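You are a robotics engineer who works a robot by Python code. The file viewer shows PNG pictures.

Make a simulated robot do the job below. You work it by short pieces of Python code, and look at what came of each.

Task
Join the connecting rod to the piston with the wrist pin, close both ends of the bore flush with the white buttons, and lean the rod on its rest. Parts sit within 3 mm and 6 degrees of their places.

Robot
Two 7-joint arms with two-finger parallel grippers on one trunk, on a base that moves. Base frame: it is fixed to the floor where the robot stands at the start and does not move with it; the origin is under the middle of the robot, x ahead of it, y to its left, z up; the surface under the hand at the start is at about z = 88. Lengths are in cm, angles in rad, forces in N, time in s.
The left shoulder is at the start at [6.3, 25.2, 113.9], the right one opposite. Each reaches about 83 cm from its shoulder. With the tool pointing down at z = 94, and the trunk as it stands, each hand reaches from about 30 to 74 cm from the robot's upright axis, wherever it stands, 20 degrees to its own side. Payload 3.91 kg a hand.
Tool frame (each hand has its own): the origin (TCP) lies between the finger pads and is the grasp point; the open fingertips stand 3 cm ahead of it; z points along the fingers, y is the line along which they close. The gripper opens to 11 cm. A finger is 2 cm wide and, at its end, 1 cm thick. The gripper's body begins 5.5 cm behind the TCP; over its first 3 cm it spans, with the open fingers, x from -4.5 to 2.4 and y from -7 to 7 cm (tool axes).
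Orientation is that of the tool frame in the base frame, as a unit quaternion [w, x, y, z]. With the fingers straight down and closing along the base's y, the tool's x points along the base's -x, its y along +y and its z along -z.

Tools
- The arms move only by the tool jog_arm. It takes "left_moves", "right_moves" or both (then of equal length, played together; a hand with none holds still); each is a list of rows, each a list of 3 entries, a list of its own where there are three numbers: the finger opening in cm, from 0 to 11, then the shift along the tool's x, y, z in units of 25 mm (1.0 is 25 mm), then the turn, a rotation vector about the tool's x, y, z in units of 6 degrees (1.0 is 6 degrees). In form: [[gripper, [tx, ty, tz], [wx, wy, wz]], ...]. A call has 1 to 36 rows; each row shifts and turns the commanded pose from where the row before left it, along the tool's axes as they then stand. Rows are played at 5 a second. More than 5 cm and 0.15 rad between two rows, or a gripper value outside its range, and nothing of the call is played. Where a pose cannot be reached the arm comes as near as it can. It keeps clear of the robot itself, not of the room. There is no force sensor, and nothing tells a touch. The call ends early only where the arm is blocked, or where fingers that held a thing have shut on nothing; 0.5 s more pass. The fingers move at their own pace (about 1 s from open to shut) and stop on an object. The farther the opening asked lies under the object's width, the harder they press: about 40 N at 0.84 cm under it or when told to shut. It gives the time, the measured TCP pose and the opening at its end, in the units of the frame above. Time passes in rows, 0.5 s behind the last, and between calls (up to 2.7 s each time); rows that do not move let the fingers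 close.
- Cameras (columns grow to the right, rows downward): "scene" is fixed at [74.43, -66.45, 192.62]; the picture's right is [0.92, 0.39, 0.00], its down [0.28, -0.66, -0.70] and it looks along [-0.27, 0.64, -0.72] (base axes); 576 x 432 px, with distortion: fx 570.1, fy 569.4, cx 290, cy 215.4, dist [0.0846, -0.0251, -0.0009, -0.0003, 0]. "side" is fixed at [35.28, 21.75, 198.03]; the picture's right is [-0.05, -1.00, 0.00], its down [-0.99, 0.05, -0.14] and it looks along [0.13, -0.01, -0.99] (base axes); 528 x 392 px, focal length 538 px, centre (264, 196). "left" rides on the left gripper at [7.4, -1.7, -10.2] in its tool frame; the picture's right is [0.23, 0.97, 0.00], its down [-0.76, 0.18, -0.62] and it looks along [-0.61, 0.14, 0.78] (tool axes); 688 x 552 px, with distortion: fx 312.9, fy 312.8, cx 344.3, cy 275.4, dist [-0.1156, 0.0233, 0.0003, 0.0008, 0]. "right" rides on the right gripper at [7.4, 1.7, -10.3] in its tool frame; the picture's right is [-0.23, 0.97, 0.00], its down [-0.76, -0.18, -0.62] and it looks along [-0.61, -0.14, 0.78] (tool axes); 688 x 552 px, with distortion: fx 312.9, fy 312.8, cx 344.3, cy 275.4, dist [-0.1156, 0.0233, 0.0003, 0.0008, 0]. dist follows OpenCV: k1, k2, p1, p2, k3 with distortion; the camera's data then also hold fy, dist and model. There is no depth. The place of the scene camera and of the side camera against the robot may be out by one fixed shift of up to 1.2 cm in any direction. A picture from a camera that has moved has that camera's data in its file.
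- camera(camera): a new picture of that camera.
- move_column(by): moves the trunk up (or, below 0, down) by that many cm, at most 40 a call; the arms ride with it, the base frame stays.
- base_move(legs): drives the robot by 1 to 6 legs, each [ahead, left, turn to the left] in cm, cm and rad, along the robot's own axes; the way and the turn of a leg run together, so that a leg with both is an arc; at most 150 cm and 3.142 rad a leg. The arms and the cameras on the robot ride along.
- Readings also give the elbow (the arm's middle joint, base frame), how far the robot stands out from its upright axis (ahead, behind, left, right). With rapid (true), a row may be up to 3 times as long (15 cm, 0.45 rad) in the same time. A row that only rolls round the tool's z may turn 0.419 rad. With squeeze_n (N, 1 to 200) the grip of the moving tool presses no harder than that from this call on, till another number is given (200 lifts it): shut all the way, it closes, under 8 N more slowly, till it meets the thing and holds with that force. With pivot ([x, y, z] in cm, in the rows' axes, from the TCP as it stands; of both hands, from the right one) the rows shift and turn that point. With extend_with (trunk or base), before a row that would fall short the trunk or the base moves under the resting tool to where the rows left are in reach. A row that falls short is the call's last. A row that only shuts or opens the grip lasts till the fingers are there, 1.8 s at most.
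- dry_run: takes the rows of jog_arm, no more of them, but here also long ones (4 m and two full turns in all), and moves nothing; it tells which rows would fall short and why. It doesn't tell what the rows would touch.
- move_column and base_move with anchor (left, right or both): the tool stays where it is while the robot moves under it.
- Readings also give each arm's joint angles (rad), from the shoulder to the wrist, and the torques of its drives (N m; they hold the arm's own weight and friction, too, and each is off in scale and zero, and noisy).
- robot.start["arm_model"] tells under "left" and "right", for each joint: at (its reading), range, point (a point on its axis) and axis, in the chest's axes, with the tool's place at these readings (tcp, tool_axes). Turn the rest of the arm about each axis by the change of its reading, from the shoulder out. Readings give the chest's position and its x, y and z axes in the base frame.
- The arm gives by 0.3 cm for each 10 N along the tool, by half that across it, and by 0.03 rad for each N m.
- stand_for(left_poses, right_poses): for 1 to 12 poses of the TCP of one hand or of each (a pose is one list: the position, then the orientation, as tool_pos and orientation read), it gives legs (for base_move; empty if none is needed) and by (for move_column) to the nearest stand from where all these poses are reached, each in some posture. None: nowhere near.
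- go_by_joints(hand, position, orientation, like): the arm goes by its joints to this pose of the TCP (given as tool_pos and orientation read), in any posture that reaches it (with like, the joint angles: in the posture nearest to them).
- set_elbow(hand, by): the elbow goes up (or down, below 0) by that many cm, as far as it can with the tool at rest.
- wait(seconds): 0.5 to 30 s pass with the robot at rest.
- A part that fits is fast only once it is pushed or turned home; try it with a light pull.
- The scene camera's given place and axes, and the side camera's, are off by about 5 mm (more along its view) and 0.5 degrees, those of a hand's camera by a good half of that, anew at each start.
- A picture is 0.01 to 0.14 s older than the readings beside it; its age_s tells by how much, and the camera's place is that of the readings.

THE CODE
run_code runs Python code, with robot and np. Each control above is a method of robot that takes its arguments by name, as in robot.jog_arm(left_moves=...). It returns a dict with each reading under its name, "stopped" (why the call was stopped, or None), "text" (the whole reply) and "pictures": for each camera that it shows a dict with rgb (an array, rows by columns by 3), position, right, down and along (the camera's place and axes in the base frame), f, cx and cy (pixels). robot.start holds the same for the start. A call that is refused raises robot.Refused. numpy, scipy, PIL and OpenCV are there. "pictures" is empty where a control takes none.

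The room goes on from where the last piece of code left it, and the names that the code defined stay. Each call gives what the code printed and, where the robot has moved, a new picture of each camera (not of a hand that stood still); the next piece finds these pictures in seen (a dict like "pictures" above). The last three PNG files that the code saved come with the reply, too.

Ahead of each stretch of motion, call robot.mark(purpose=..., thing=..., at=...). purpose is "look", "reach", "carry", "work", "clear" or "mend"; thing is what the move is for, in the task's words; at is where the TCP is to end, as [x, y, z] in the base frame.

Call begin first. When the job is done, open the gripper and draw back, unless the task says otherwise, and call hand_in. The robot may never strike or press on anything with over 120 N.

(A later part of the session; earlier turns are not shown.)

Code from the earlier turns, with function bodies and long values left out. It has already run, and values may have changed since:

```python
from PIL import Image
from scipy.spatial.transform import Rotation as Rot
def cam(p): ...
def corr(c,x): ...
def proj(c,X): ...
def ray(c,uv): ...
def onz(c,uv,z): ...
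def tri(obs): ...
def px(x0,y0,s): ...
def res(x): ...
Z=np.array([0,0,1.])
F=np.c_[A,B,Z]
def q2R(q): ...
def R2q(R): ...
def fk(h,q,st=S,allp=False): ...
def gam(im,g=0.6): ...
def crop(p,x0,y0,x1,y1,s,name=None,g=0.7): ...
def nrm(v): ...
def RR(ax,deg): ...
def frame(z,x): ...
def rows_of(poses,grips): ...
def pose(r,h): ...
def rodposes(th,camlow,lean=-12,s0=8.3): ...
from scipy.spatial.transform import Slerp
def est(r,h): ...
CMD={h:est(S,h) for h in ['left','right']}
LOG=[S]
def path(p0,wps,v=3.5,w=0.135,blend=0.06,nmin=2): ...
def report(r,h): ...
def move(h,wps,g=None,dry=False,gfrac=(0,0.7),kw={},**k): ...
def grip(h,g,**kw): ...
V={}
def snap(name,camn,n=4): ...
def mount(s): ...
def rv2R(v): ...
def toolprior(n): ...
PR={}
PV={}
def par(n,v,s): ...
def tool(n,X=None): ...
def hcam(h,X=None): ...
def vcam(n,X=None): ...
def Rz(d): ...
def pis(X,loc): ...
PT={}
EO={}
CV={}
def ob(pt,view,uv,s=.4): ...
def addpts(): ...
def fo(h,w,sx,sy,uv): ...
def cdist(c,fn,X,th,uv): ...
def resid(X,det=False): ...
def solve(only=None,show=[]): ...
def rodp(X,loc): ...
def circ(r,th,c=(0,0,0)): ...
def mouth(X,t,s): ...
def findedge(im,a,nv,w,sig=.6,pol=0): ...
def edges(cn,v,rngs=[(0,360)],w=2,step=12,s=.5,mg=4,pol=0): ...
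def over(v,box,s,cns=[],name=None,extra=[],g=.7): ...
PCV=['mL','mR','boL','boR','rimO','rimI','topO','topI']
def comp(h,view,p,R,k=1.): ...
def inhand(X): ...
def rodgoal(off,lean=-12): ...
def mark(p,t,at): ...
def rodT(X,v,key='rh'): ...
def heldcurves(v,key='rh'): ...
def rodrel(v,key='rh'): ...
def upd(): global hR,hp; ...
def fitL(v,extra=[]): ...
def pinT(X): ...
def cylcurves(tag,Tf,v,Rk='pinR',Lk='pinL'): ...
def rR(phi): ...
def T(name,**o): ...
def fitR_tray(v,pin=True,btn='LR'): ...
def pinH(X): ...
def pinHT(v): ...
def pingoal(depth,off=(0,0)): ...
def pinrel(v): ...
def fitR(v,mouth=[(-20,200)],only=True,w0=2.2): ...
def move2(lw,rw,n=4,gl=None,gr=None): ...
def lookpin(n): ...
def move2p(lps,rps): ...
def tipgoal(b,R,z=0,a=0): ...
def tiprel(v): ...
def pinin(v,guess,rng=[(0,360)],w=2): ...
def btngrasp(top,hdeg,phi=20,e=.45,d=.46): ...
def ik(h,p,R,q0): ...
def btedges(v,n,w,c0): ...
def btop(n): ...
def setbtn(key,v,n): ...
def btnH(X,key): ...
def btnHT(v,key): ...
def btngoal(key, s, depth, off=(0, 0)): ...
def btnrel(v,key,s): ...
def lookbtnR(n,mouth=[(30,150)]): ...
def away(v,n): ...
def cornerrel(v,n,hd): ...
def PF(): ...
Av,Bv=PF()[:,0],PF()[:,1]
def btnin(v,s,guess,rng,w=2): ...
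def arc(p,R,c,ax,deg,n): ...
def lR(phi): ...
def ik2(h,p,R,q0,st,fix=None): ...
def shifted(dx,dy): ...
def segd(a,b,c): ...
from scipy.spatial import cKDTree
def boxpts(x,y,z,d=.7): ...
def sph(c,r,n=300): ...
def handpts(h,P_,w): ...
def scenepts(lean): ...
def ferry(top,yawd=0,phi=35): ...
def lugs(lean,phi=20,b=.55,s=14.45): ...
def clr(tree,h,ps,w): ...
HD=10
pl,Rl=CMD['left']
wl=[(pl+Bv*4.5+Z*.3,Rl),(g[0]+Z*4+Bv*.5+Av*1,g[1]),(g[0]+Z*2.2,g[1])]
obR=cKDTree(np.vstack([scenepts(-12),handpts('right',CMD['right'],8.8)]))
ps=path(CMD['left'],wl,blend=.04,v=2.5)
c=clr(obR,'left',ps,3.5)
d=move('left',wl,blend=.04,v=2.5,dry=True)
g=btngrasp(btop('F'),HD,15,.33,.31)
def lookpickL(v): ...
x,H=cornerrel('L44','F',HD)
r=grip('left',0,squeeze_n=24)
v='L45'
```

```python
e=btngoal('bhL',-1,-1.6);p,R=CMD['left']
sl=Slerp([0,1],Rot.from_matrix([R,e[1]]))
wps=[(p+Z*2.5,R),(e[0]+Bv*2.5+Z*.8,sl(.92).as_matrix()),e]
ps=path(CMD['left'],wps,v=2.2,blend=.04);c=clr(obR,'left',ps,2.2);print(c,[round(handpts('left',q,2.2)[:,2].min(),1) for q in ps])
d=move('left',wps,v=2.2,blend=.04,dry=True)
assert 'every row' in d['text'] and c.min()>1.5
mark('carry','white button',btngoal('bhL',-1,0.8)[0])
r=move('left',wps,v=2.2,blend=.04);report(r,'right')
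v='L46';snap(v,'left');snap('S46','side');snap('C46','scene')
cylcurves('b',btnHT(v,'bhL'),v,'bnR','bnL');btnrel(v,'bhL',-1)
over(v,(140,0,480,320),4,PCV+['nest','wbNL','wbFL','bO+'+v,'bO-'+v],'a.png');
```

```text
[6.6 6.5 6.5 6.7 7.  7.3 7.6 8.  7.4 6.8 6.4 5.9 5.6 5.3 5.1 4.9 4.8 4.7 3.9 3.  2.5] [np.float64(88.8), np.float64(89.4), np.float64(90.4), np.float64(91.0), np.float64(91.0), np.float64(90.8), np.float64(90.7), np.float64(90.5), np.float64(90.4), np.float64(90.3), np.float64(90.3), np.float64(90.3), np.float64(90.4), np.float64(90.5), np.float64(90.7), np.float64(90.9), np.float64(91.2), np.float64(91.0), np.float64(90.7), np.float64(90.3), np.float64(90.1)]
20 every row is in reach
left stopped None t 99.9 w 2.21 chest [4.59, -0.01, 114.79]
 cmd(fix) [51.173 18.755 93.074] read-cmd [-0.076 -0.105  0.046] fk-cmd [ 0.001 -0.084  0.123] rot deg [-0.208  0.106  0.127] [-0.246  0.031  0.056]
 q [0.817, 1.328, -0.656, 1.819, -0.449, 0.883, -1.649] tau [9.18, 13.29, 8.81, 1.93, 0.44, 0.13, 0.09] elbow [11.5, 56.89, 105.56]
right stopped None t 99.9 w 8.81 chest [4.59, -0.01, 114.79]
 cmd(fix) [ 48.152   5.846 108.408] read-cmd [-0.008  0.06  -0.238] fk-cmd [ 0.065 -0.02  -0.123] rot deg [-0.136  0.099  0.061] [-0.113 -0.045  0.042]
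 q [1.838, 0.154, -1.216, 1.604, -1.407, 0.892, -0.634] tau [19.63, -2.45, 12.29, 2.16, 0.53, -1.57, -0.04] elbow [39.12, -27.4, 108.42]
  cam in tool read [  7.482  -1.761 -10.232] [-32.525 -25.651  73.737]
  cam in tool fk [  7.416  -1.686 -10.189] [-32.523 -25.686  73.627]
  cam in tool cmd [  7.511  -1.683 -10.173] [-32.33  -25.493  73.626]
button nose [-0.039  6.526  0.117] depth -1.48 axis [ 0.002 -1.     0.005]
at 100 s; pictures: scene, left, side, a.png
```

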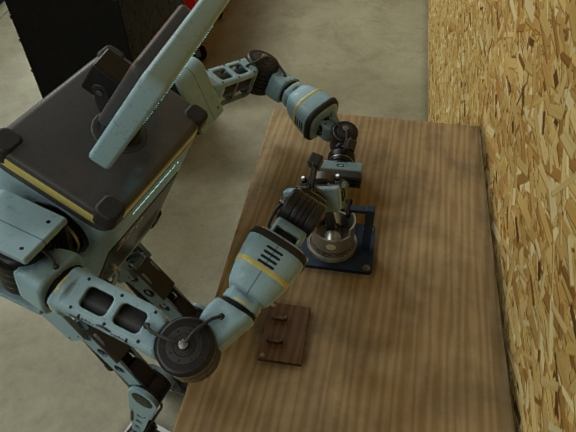

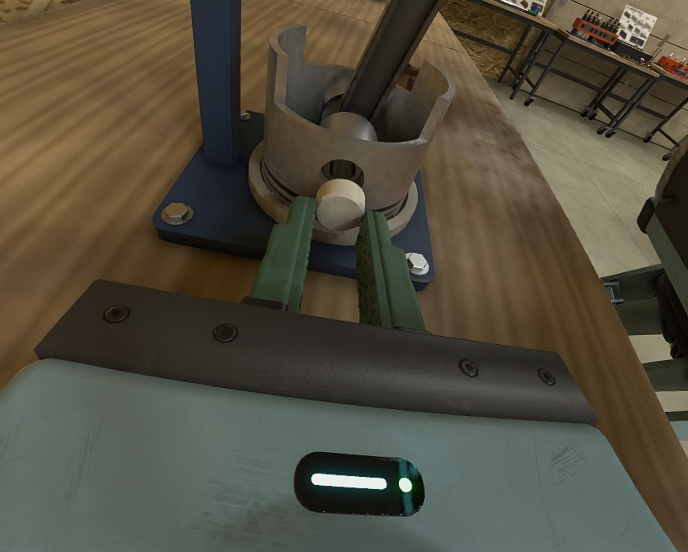

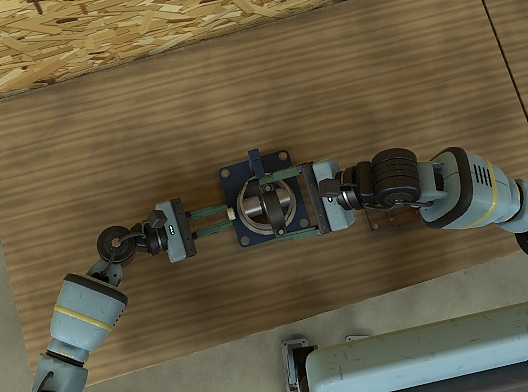

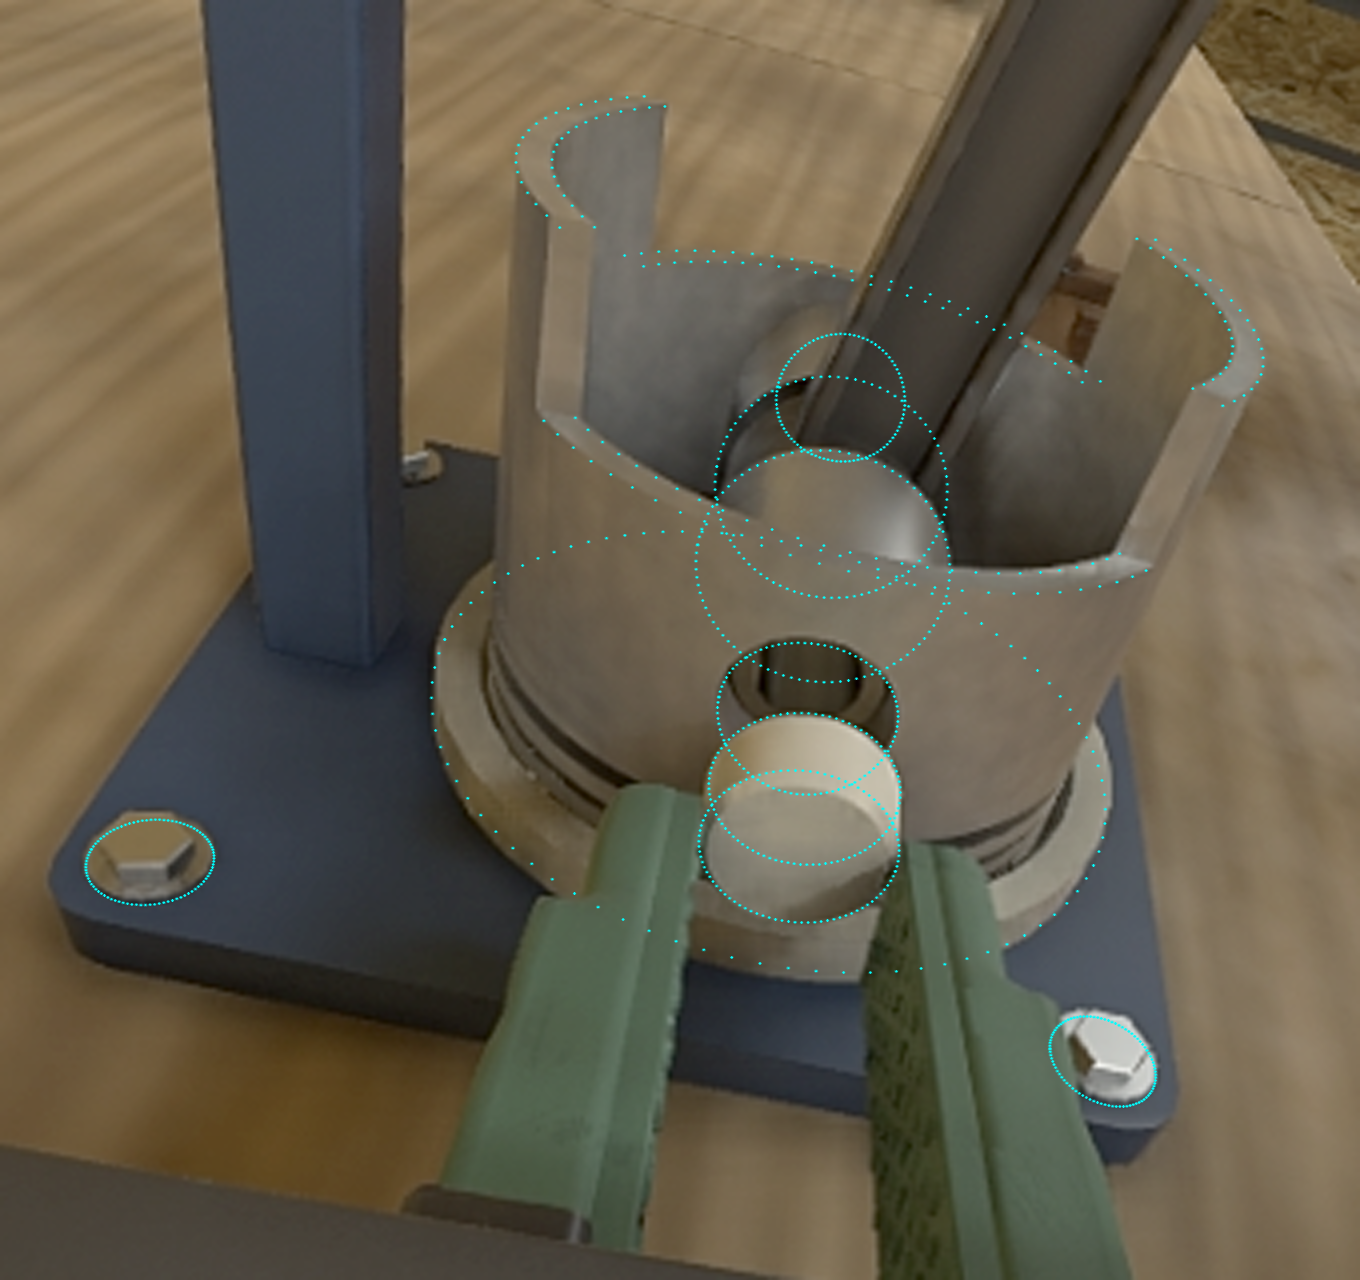

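```python
EO.clear()
def fitL2(v,mouth=[(-10,190)],w0=2.4):
    par('v'+v,np.zeros(6),np.r_[[.07]*3,[.0012]*3])
    for w in [w0,1.2]:
        if mouth: edges('mL',v,mouth,w=w,step=8,mg=3)
        edges('boL',v,[(30,160)],w=w,step=10,mg=3)
        edges('topI',v,[(146,200),(-30,34)],w=min(w,2),step=6,mg=3);edges('rimI',v,[(42,66),(114,140)],w=min(w,2),step=5,mg=3)
        if w<2: edges('topO',v,[(160,200),(-20,15)],w=w,step=6,mg=3)
        solve(only=['v'+v],show=['v'+v] if w<2 else [])
fitL2('L46')
edges('bO+L46','L46',[(15,165)],w=1.3,step=10);edges('bO-L46','L46',[(230,310)],w=1.3,step=10,mg=3)
solve(only=['bhL'],show=['bhL']);t=btnrel('L46','bhL',-1);tiprel('L46')
par('pe',3.8,1);CV['pe']=lambda X,t:pis(X,np.c_[.7*np.cos(t),0*t+X['pe'][0],.7*np.sin(t)])
edges('pe','L46',[(190,240),(305,355)],w=2,step=8);solve(only=['pe'],show=['pe'])
over('L46',(290,140,390,240),8,['pe','mL','bO+L46','bO-L46'],'b.png')
p,R=CMD['left']
r=move('left',[(p-Bv*(t[1]-PV['pR'][0]-.2)-Av*t[0]*.7-Z*t[2]*.75,R)],v=.6)
def lookbtnL(n,mouth=None):
    v='L%d'%n;snap(v,'left');fitL2(v,mouth=mouth);cylcurves('b',btnHT(v,'bhL'),v,'bnR','bnL')
    t=btnrel(v,'bhL',-1);tiprel(v);over(v,(270,120,410,250),7,['bO+'+v,'bO-'+v,'mL'],'a.png');return t
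t=lookbtnL(47)
```

```text
cost 66.5 520 bad {}
cost 72.7 534 bad {}
  vL46 [-0.028  0.026 -0.035 -0.    -0.     0.001] +- [0.011 0.019 0.015 0.001 0.001 0.001] fix [-0.021  0.032 -0.035]
cost 74.1 556 bad {}
  bhL [-0.018  0.001 -0.003 -0.     0.004  0.   ] +- [0.012 0.01  0.026 0.008 0.015 0.008] fix [-0.017  0.005 -0.003]
button nose [-0.055  6.566  0.069] depth -1.52 axis [ 0.003 -1.     0.009]
finger edge [-0.056  7.35   0.304]
cost 77.0 566 bad {}
  pe [3.957] +- [0.034] 
left stopped None t 101.3 w 2.21 chest [4.59, -0.01, 114.79]
 cmd(fix) [51.238 17.433 93.023] read-cmd [0.015 0.004 0.017] fk-cmd [-0.04  -0.005  0.099] rot deg [-0.083  0.206  0.14 ] [-0.125  0.283  0.046]
 q [0.841, 1.302, -0.67, 1.833, -0.489, 0.859, -1.607] tau [8.62, 12.61, 9.13, 2.39, 0.56, -0.02, -0.04] elbow [12.19, 56.72, 104.91]
  cam in tool read [  7.424  -1.63  -10.154] [-32.536 -25.74   73.793]
  cam in tool fk [  7.352  -1.66  -10.139] [-32.462 -25.86   73.8  ]
  cam in tool cmd [  7.419  -1.662 -10.174] [-32.452 -25.647  73.562]
cost 83.9 616 bad {}
cost 89.3 629 bad {}
  vL47 [ 0.02   0.021  0.02  -0.    -0.     0.   ] +- [0.012 0.018 0.013 0.001 0.001 0.001] fix [0.024 0.016 0.02 ]
button nose [0.035 5.305 0.005] depth -0.26 axis [ 0.002 -1.     0.006]
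finger edge [0.035 6.088 0.242]
at 101 s; pictures: scene, left, side, b.png, a.png
```

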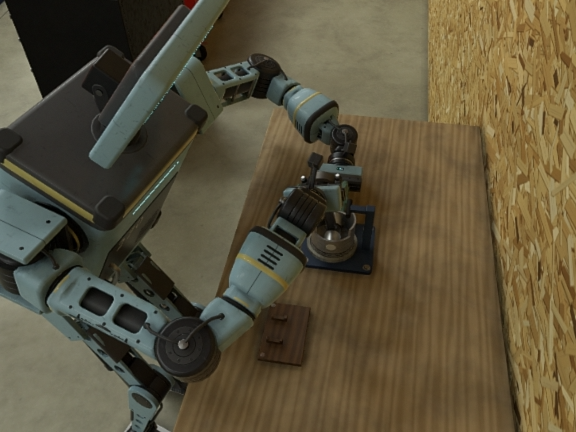

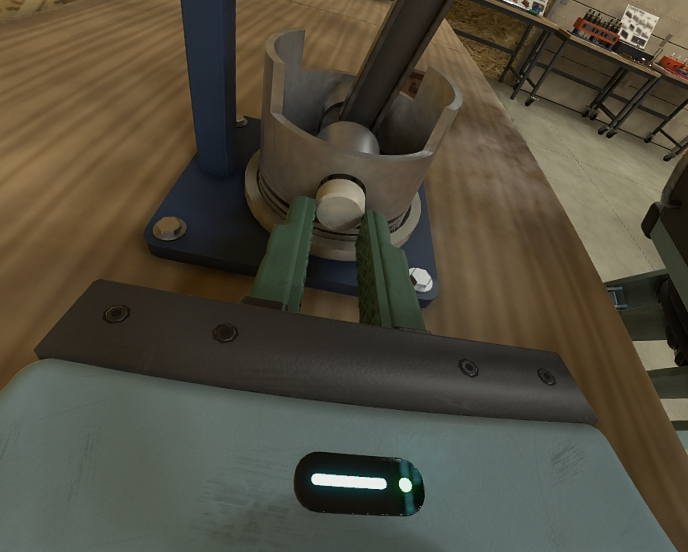

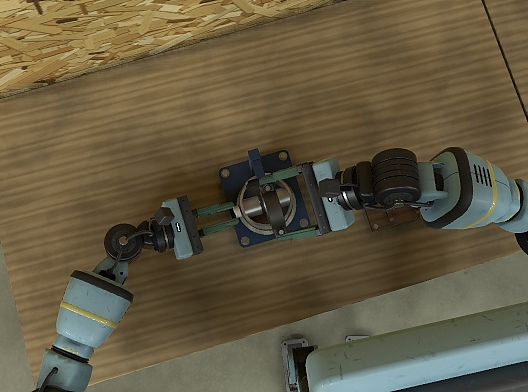

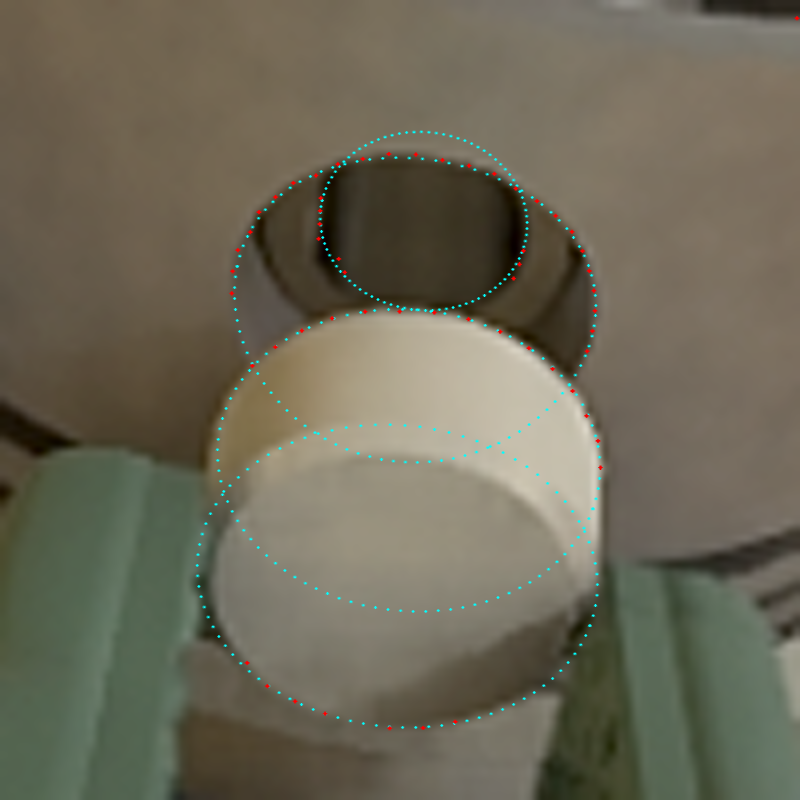

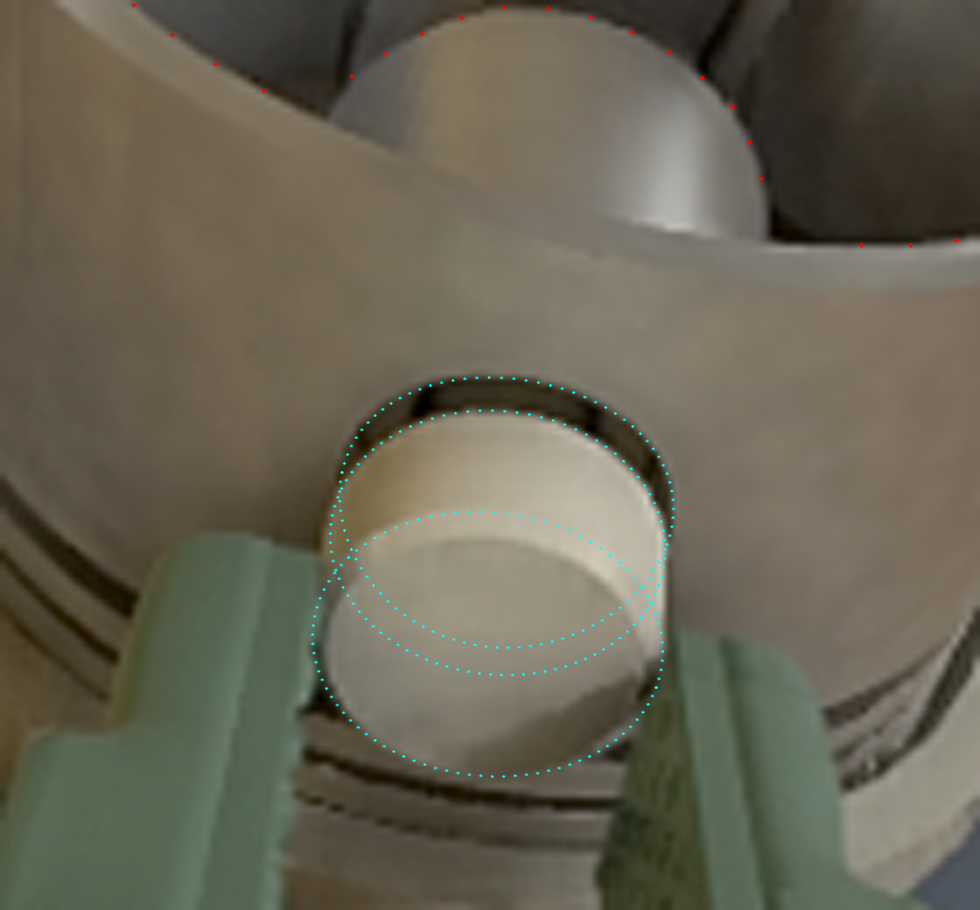

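```python
p,R=CMD['left']
mark('work','white button',p-Bv*1.1)
r=move('left',[(p-Bv*.2-Av*.02,R),(p-Bv*1.1-Av*.02,R)],v=.3,blend=0)
t=lookbtnL(48)
report(r,'right')
```

```text
left stopped None t 102.7 w 2.21 chest [4.59, 0.0, 114.79]
 cmd(fix) [51.24  16.333 93.023] read-cmd [-0.109 -0.152  0.037] fk-cmd [-0.11  -0.067  0.118] rot deg [-0.197  0.204  0.255] [-0.203  0.269  0.072]
 q [0.859, 1.281, -0.682, 1.85, -0.52, 0.833, -1.576] tau [8.76, 11.22, 8.45, 2.97, 0.49, 0.23, 0.0] elbow [13.03, 56.79, 104.35]
  cam in tool read [  7.322  -1.717 -10.373] [-32.679 -25.761  73.806]
  cam in tool fk [  7.267  -1.68  -10.274] [-32.517 -25.89   73.766]
  cam in tool cmd [  7.353  -1.604 -10.267] [-32.431 -25.632  73.543]
cost 94.2 679 bad {}
cost 98.8 692 bad {}
  vL48 [ 0.052  0.063  0.043 -0.    -0.     0.   ] +- [0.011 0.016 0.012 0.001 0.001 0.001] fix [0.065 0.049 0.043]
button nose [-0.024  4.199  0.034] depth 0.84 axis [ 0.003 -1.     0.008]
finger edge [-0.024  4.982  0.271]
right stopped None t 102.7 w 8.81 chest [4.59, 0.0, 114.79]
 cmd(fix) [ 48.152   5.846 108.408] read-cmd [-0.018  0.062 -0.238] fk-cmd [ 0.07  -0.014 -0.12 ] rot deg [-0.187  0.072  0.117] [-0.122 -0.051  0.041]
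 q [1.838, 0.154, -1.216, 1.604, -1.407, 0.892, -0.634] tau [19.67, -2.1, 12.06, 2.06, 0.45, -1.57, -0.09] elbow [39.12, -27.4, 108.42]
at 103 s; pictures: scene, left, side, a.png
```

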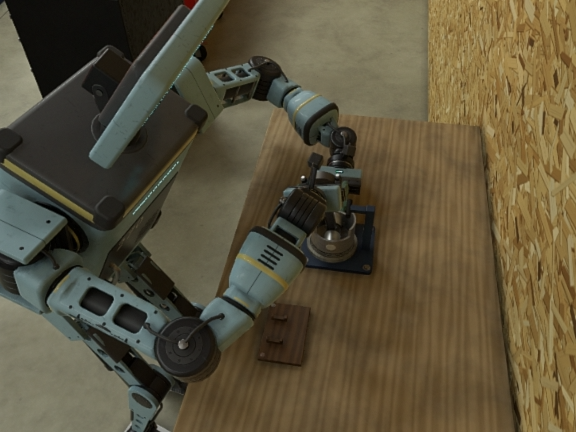

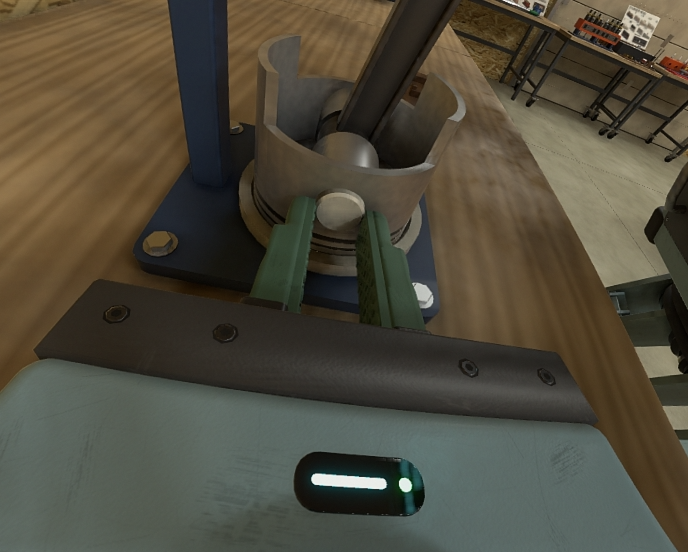

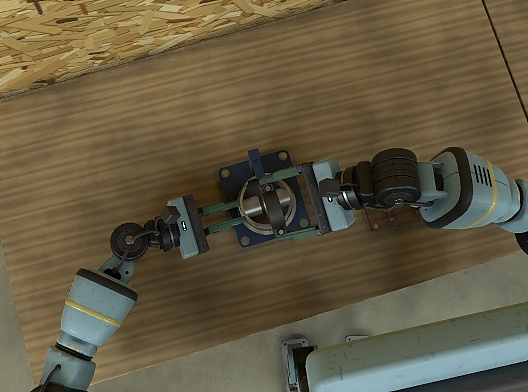

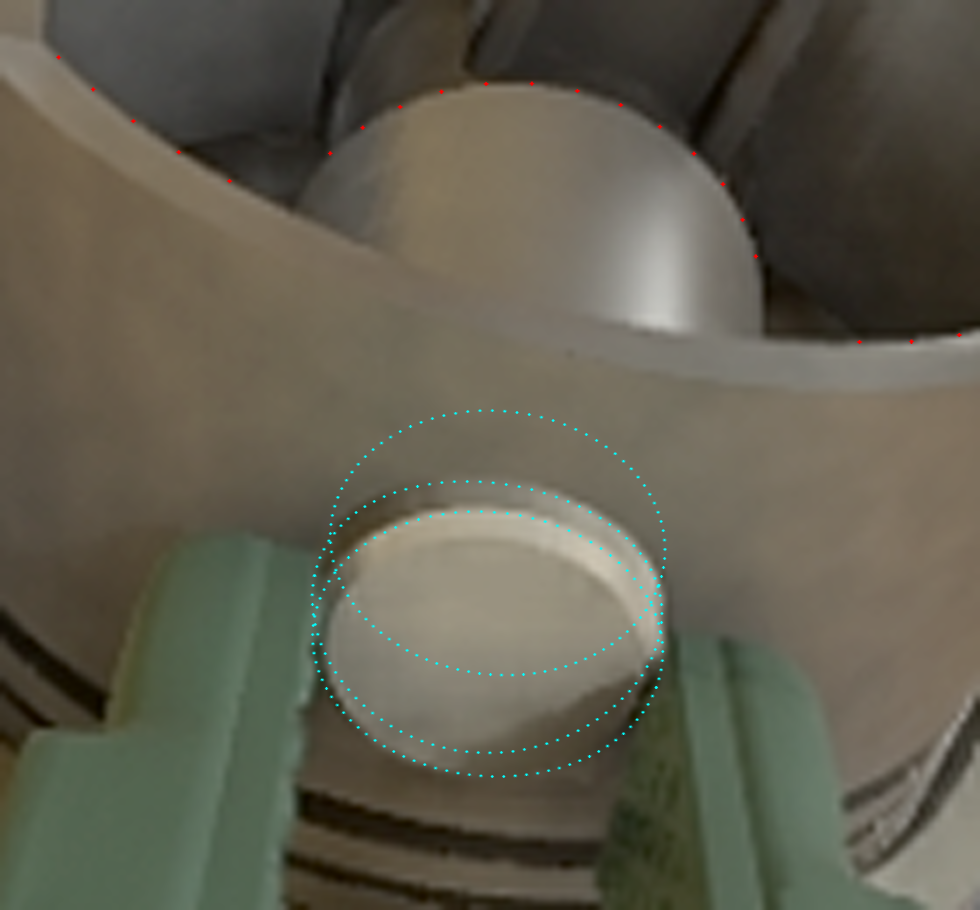

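```python
p,R=CMD['left']
mark('clear','white button',p+Bv*.9-Z*.2)
r=grip('left',3.1)
r=move('left',[(p+Bv*.9-Z*.2,R)],v=.6)
snap('L49','left');fitL2('L49',mouth=None);x=tiprel('L49')
cs=btnin('L49',1,5.4,[(30,150)])
over('L49',(270,120,410,250),7,cs+['mL'],'b.png')
assert len(EO[('bFL49','L49')][0])>6 and 5.25<PV['bfL49'][0]<5.6 and x[1]>PV['bfL49'][0]+.2
p,R=CMD['left'];e=p-Bv*(x[1]-4.98)-Av*x[0]*.5
mark('work','white button',e)
r=grip('left',0)
r=move('left',[(e,R)],v=.3)
snap('L50','left');fitL2('L50',mouth=None);x=tiprel('L50')
cs=btnin('L50',1,x[1],[(20,160)],w=1.2)
Image.fromarray(np.hstack([over('L50',(295,160,385,250),8,cs[:1]+['mL']),crop(V['L50'],295,160,385,250,8)])).save('a.png')
report(r,'right')
```

```text
left stopped None t 103.3 w 3.08 chest [4.58, -0.01, 114.79]
 cmd(fix) [51.24  16.333 93.023] read-cmd [-0.111 -0.162  0.007] fk-cmd [-0.053 -0.092  0.124] rot deg [-0.254  0.275  0.199] [-0.275  0.254  0.133]
 q [0.86, 1.279, -0.682, 1.848, -0.52, 0.833, -1.576] tau [9.48, 11.34, 8.79, 1.93, 0.46, 0.09, 0.03] elbow [12.89, 56.35, 104.19]
left stopped None t 104.5 w 3.08 chest [4.58, -0.01, 114.79]
 cmd(fix) [51.222 17.233 92.823] read-cmd [-0.104  0.073  0.107] fk-cmd [ 0.002 -0.013  0.149] rot deg [-0.127  0.261  0.212] [-0.18   0.073  0.184]
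 q [0.838, 1.295, -0.668, 1.834, -0.496, 0.852, -1.607] tau [8.66, 12.14, 8.91, 1.98, 0.51, 0.1, 0.01] elbow [12.64, 56.91, 104.65]
  cam in tool read [  7.477  -1.762 -10.025] [-32.5   -25.706  73.81 ]
  cam in tool fk [  7.419  -1.686 -10.091] [-32.585 -25.679  73.623]
  cam in tool cmd [  7.53   -1.676 -10.145] [-32.353 -25.588  73.504]
cost 102.2 729 bad {}
cost 110.2 755 bad {}
  vL49 [ 0.024  0.039 -0.094  0.    -0.     0.   ] +- [0.012 0.018 0.013 0.001 0.001 0.001] fix [ 0.032  0.032 -0.094]
finger edge [0.005 5.902 0.018]
cost 117.0 768 bad {}
  bfL49 [5.376] +- [0.014] 
left stopped None t 105.9 w 0.01 chest [4.58, -0.01, 114.79]
 cmd(fix) [51.222 17.233 92.823] read-cmd [-0.067  0.095  0.097] fk-cmd [-0.001 -0.035  0.071] rot deg [ 0.02  -0.034  0.124] [-0.209  0.019  0.17 ]
 q [0.836, 1.293, -0.667, 1.833, -0.497, 0.852, -1.609] tau [9.32, 11.62, 8.59, 1.92, 0.51, 0.11, 0.1] elbow [12.64, 56.91, 104.65]
left stopped None t 107.2 w 0.01 chest [4.57, 0.0, 114.79]
 cmd(fix) [51.238 16.311 92.823] read-cmd [0.052 0.181 0.137] fk-cmd [-0.007  0.115  0.101] rot deg [-0.108 -0.02   0.111] [-0.054 -0.165  0.123]
 q [0.853, 1.278, -0.677, 1.843, -0.524, 0.836, -1.585] tau [8.39, 11.35, 8.52, 2.5, 0.45, -0.02, 0.02] elbow [12.7, 56.04, 104.4]
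  cam in tool read [  7.289  -1.591 -10.07 ] [-32.546 -25.717  73.786]
  cam in tool fk [  7.294  -1.679 -10.146] [-32.575 -25.598  73.68 ]
  cam in tool cmd [  7.356  -1.628 -10.296] [-32.382 -25.693  73.769]
cost 124.2 818 bad {}
cost 131.8 830 bad {}
  vL50 [ 0.031 -0.019  0.001 -0.    -0.     0.   ] +- [0.011 0.017 0.012 0.001 0.001 0.001] fix [ 0.026 -0.026  0.001]
finger edge [0.039 5.069 0.056]
cost 134.2 844 bad {}
  bfL50 [5.077] +- [0.013] 
right stopped None t 107.2 w 8.81 chest [4.57, 0.0, 114.79]
 cmd(fix) [ 48.152   5.846 108.408] read-cmd [-0.025  0.074 -0.238] fk-cmd [ 0.048 -0.005 -0.116] rot deg [-0.136  0.099  0.061] [-0.122 -0.056  0.046]
 q [1.838, 0.154, -1.216, 1.604, -1.407, 0.892, -0.634] tau [19.58, -2.02, 12.5, 2.2, 0.56, -1.59, -0.11] elbow [39.12, -27.4, 108.42]
at 107 s; pictures: scene, left, side, b.png, a.png
```

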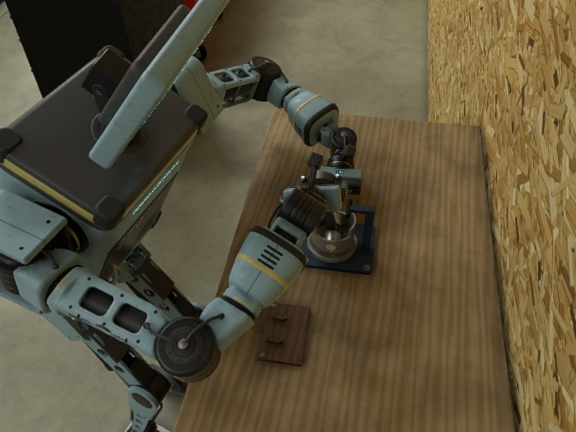

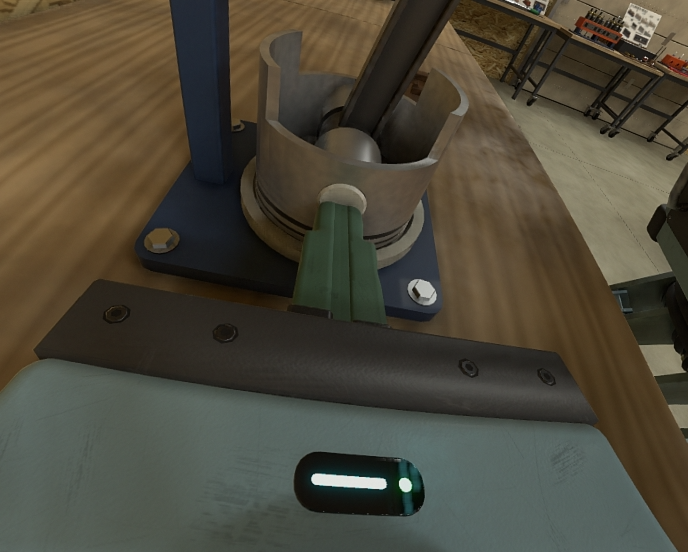

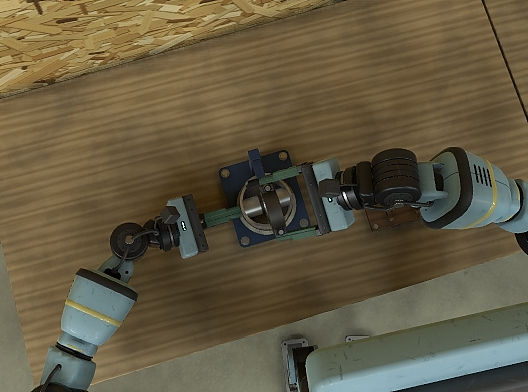

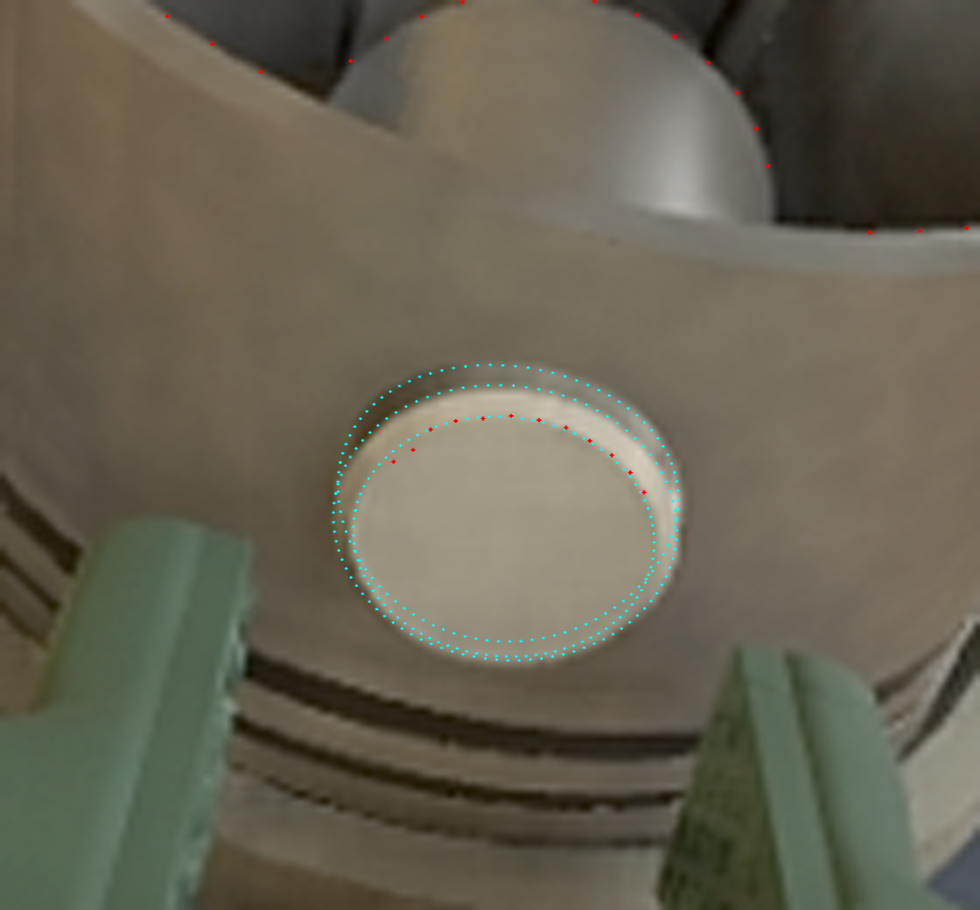

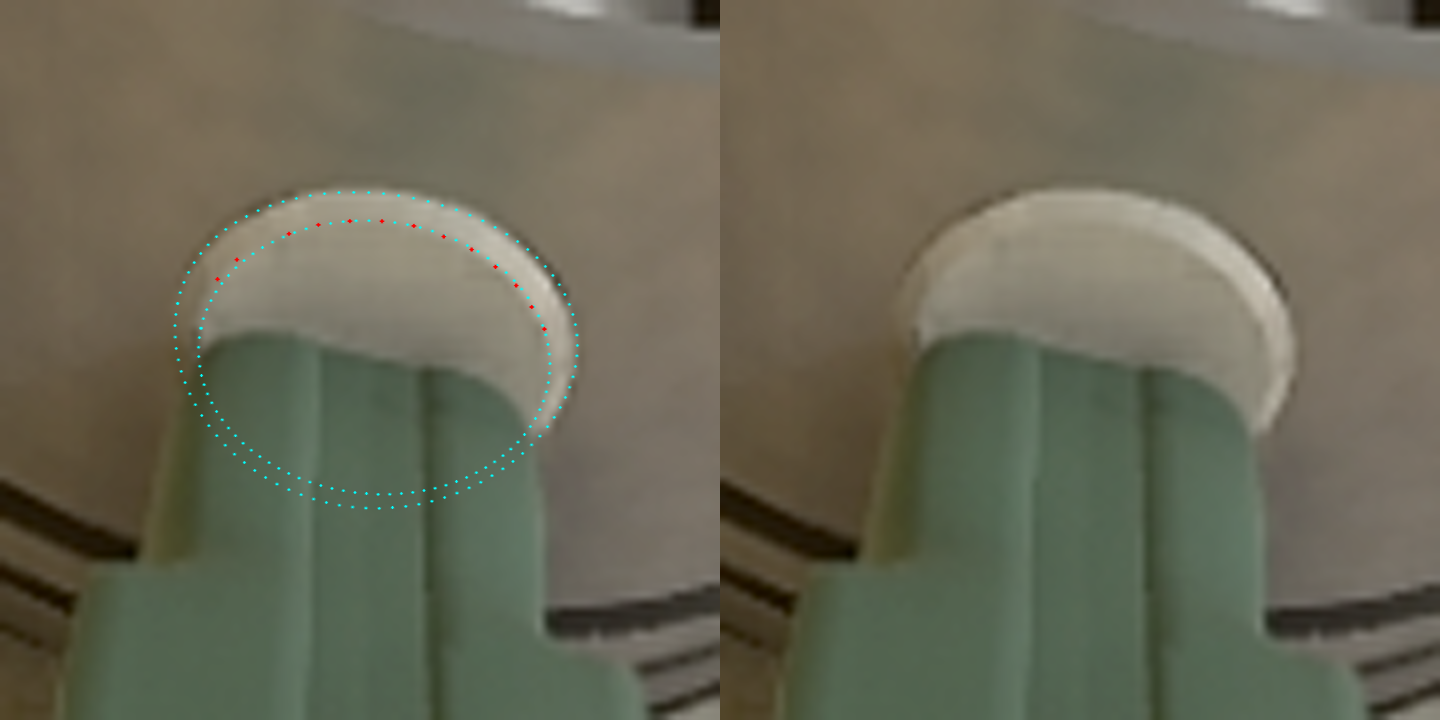

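```python
snap('C50','scene',8)
p,R=CMD['left']
r=move('left',[(p-Bv*.09,R)])
snap('L51','left');fitL2('L51',mouth=None);x=tiprel('L51')
cs=btnin('L51',1,x[1],[(20,160)],w=1.0)
Image.fromarray(np.hstack([over('L51',(295,160,385,250),8,cs[:1]+['mL']),crop(V['L51'],295,160,385,250,8)])).save('a.png')
snap('C51','scene',8)
Image.fromarray(np.hstack([crop(V[k],310,230,350,265,12) for k in ['C46','C50','C51']])).save('b.png')
report(r,'right')
```

```text
left stopped None t 107.9 w 0.01 chest [4.57, 0.0, 114.79]
 cmd(fix) [51.24  16.221 92.823] read-cmd [-0.077  0.004  0.027] fk-cmd [-0.043  0.006  0.085] rot deg [-0.162 -0.064  0.056] [-0.162 -0.069  0.087]
 q [0.855, 1.274, -0.679, 1.845, -0.527, 0.833, -1.581] tau [9.4, 11.12, 8.34, 2.11, 0.38, 0.03, 0.1] elbow [13.15, 56.4, 104.15]
  cam in tool read [  7.404  -1.745 -10.167] [-32.531 -25.779  73.696]
  cam in tool fk [  7.348  -1.716 -10.15 ] [-32.557 -25.759  73.708]
  cam in tool cmd [  7.401  -1.65  -10.202] [-32.357 -25.701  73.757]
cost 139.7 894 bad {}
cost 146.1 907 bad {}
  vL51 [ 0.033  0.054  0.008 -0.    -0.     0.   ] +- [0.011 0.016 0.012 0.001 0.001 0.001] fix [0.045 0.045 0.008]
finger edge [0.006 4.916 0.031]
cost 147.0 921 bad {}
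  bfL51 [4.915] +- [0.013] 
right stopped None t 107.9 w 8.81 chest [4.57, 0.0, 114.79]
 cmd(fix) [ 48.152   5.846 108.408] read-cmd [-0.028  0.065 -0.238] fk-cmd [ 0.049 -0.009 -0.116] rot deg [-0.136  0.099  0.061] [-0.123 -0.056  0.041]
 q [1.838, 0.154, -1.216, 1.604, -1.407, 0.892, -0.634] tau [19.39, -2.09, 12.22, 1.97, 0.49, -1.65, -0.08] elbow [39.12, -27.4, 108.42]
at 108 s; pictures: scene, side, a.png, b.png
```

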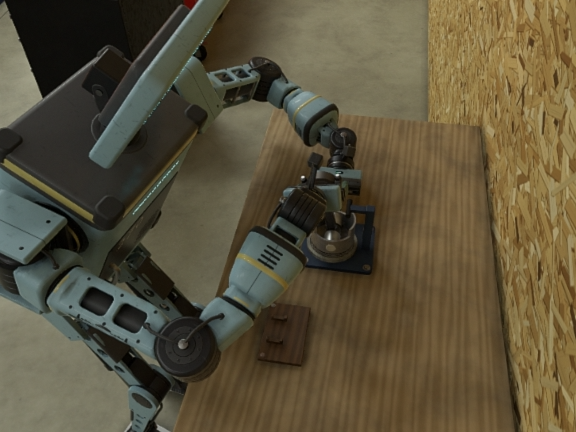

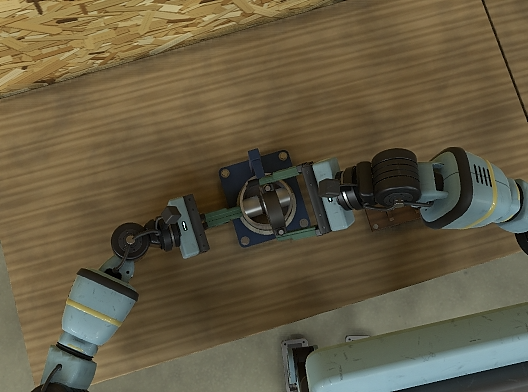

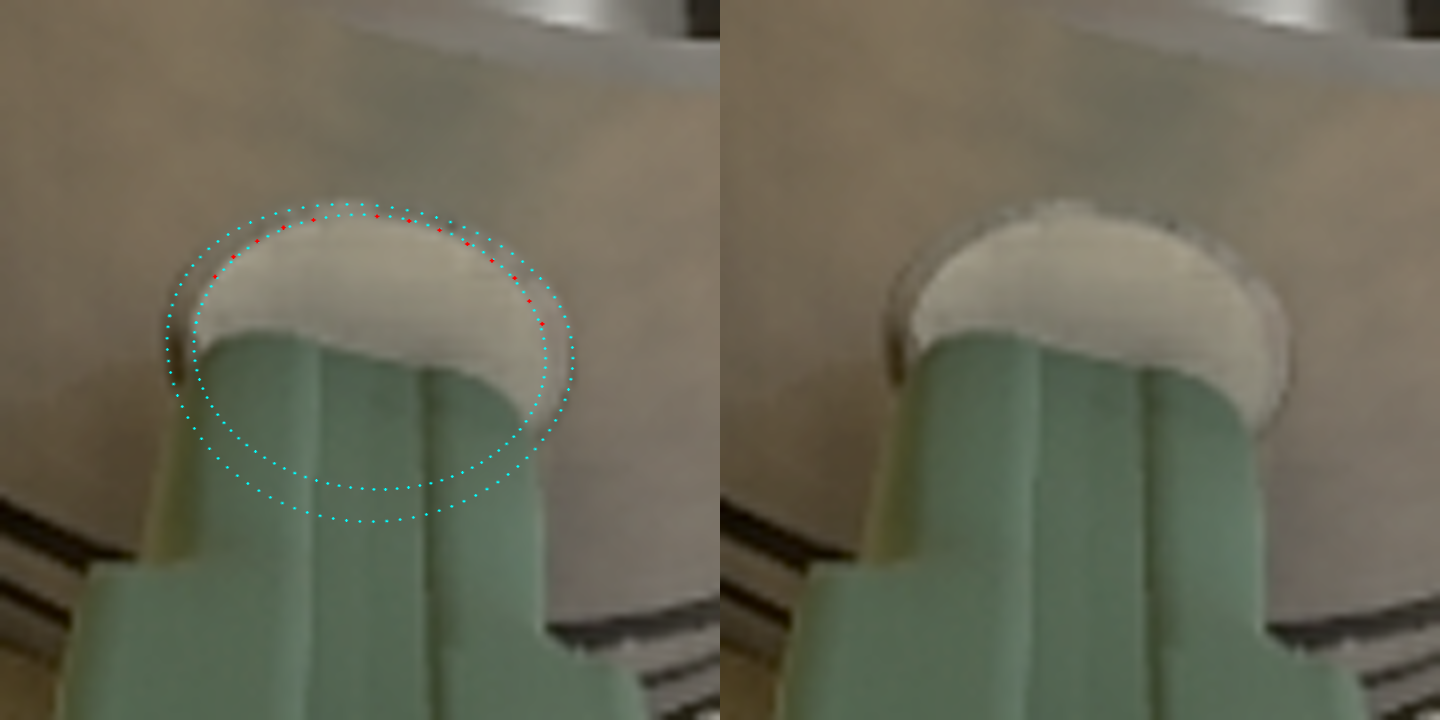

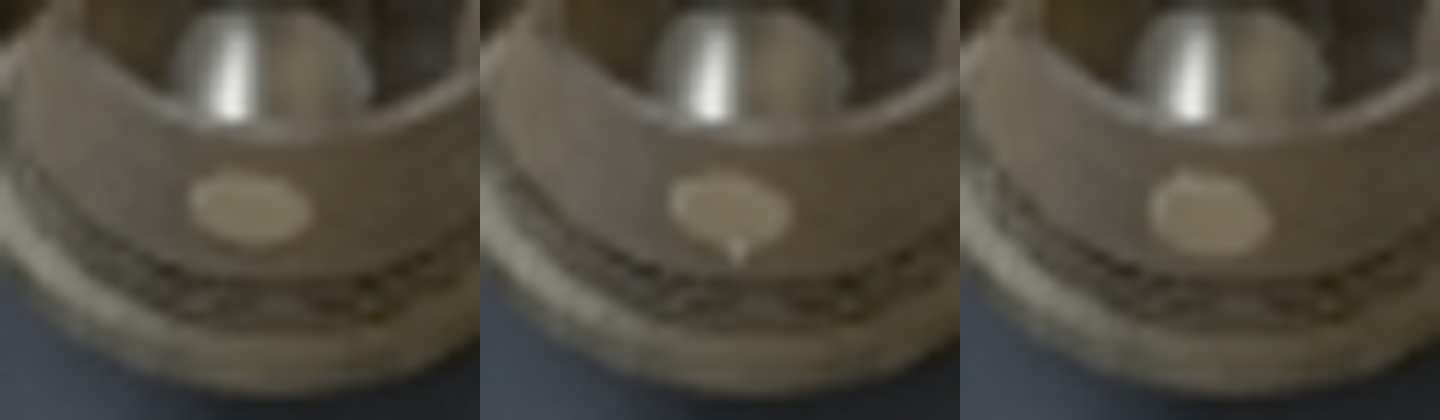

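```python
p,R=CMD['left'];e=(p+Bv*13+Z*9,R)
mark('clear','white button',e[0])
r=move('left',[(p+Bv*3+Z*.3,R),e],g=8,gfrac=(.3,.9),v=2.6,blend=.05)
snap('L52','left');fitL2('L52',mouth=None)
bar=(PV['pbarL']+PV['pbarR'])/2;rb=(bar-PV['pis'][:3])@PF();print(rb)
ang=np.degrees(np.arctan2(rb[0],rb[2])-np.arcsin(1.66/np.hypot(rb[0],rb[2])));print('contact lean',ang)
snap('R52','right');tt,Rt=tool('R52');p,R=CMD['right']
lean0=np.degrees(np.arctan2(-(Rt[:,1]@Z),Rt[:,1]@Av));print('lean now',lean0,'offset',(tt-p)@F)
piv=PV['pis'][:3]-(tt-p)
n=10;sp=np.minimum(1,np.minimum(np.arange(n)+1,(n-np.arange(n))*.7)/3.);u=np.cumsum(sp)/sp.sum()
ps=[(piv+RR(Bv,d)@(p-piv),RR(Bv,d)@R) for d in u*(ang-.35-lean0)]
rows=rows_of([CMD['right']]+ps,[0]*n)
d=robot.dry_run(right_moves=rows);print(d['text']);assert 'every row' in d['text']
mark('carry','connecting rod',ps[-1][0])
r=robot.jog_arm(right_moves=rows);CMD['right']=ps[-1];LOG.append(r);report(r,'right')
snap('L53','left')
crop(V['L53'],210,0,450,260,4,'a.png');
```

```text
left stopped None t 110.3 w 8.14 chest [4.58, -0.01, 114.79]
 cmd(fix) [ 50.981  29.218 101.823] read-cmd [ 0.02  -0.065  0.107] fk-cmd [-0.004 -0.032  0.174] rot deg [0.129 0.053 0.234] [0.073 0.05  0.206]
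 q [0.728, 1.67, -0.567, 1.73, -0.099, 1.143, -1.801] tau [7.41, 15.13, 9.01, -0.54, 0.55, 0.18, 0.06] elbow [8.42, 58.54, 115.91]
  cam in tool read [  7.413  -1.69  -10.222] [-32.532 -25.727  73.771]
  cam in tool fk [  7.367  -1.71  -10.166] [-32.548 -25.787  73.741]
  cam in tool cmd [  7.553  -1.685 -10.176] [-32.456 -25.931  73.575]
cost 150.6 971 bad {}
cost 151.8 983 bad {}
  vL52 [ 0.017 -0.009 -0.029  0.    -0.     0.   ] +- [0.026 0.038 0.033 0.001 0.001 0.001] fix [ 0.014 -0.013 -0.029]
[ 3.151 -0.197  8.289]
contact lean 10.022826426119444
  cam in tool read [  7.516   1.745 -10.133] [-27.425 -34.53   98.697]
  cam in tool fk [  7.466   1.678 -10.012] [-27.34  -34.661  98.771]
  cam in tool cmd [ 7.364  1.704 -9.953] [-27.431 -34.736  98.672]
lean now -11.96851842577897 offset [ 0.008  0.094 -0.189]
every row is in reach
right stopped None t 112.7 w 8.81 chest [4.58, 0.0, 114.78]
 cmd(fix) [ 53.975   5.962 108.544] read-cmd [ 0.067  0.025 -0.004] fk-cmd [ 0.042 -0.068 -0.092] rot deg [-0.162 -0.138 -0.188] [-0.151 -0.093 -0.168]
 q [1.874, -0.04, -1.14, 1.094, -1.127, 1.176, -0.721] tau [23.16, -2.18, 12.99, 3.24, 1.77, -1.76, -0.12] elbow [39.18, -21.02, 109.71]
  cam in tool read [  7.423  -1.691 -10.215] [-32.592 -25.73   73.833]
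  cam in tool fk [  7.385  -1.696 -10.157] [-32.64  -25.74   73.766]
  cam in tool cmd [  7.527  -1.692 -10.156] [-32.454 -25.909  73.562]
at 113 s; pictures: scene, right, left, side, a.png
```

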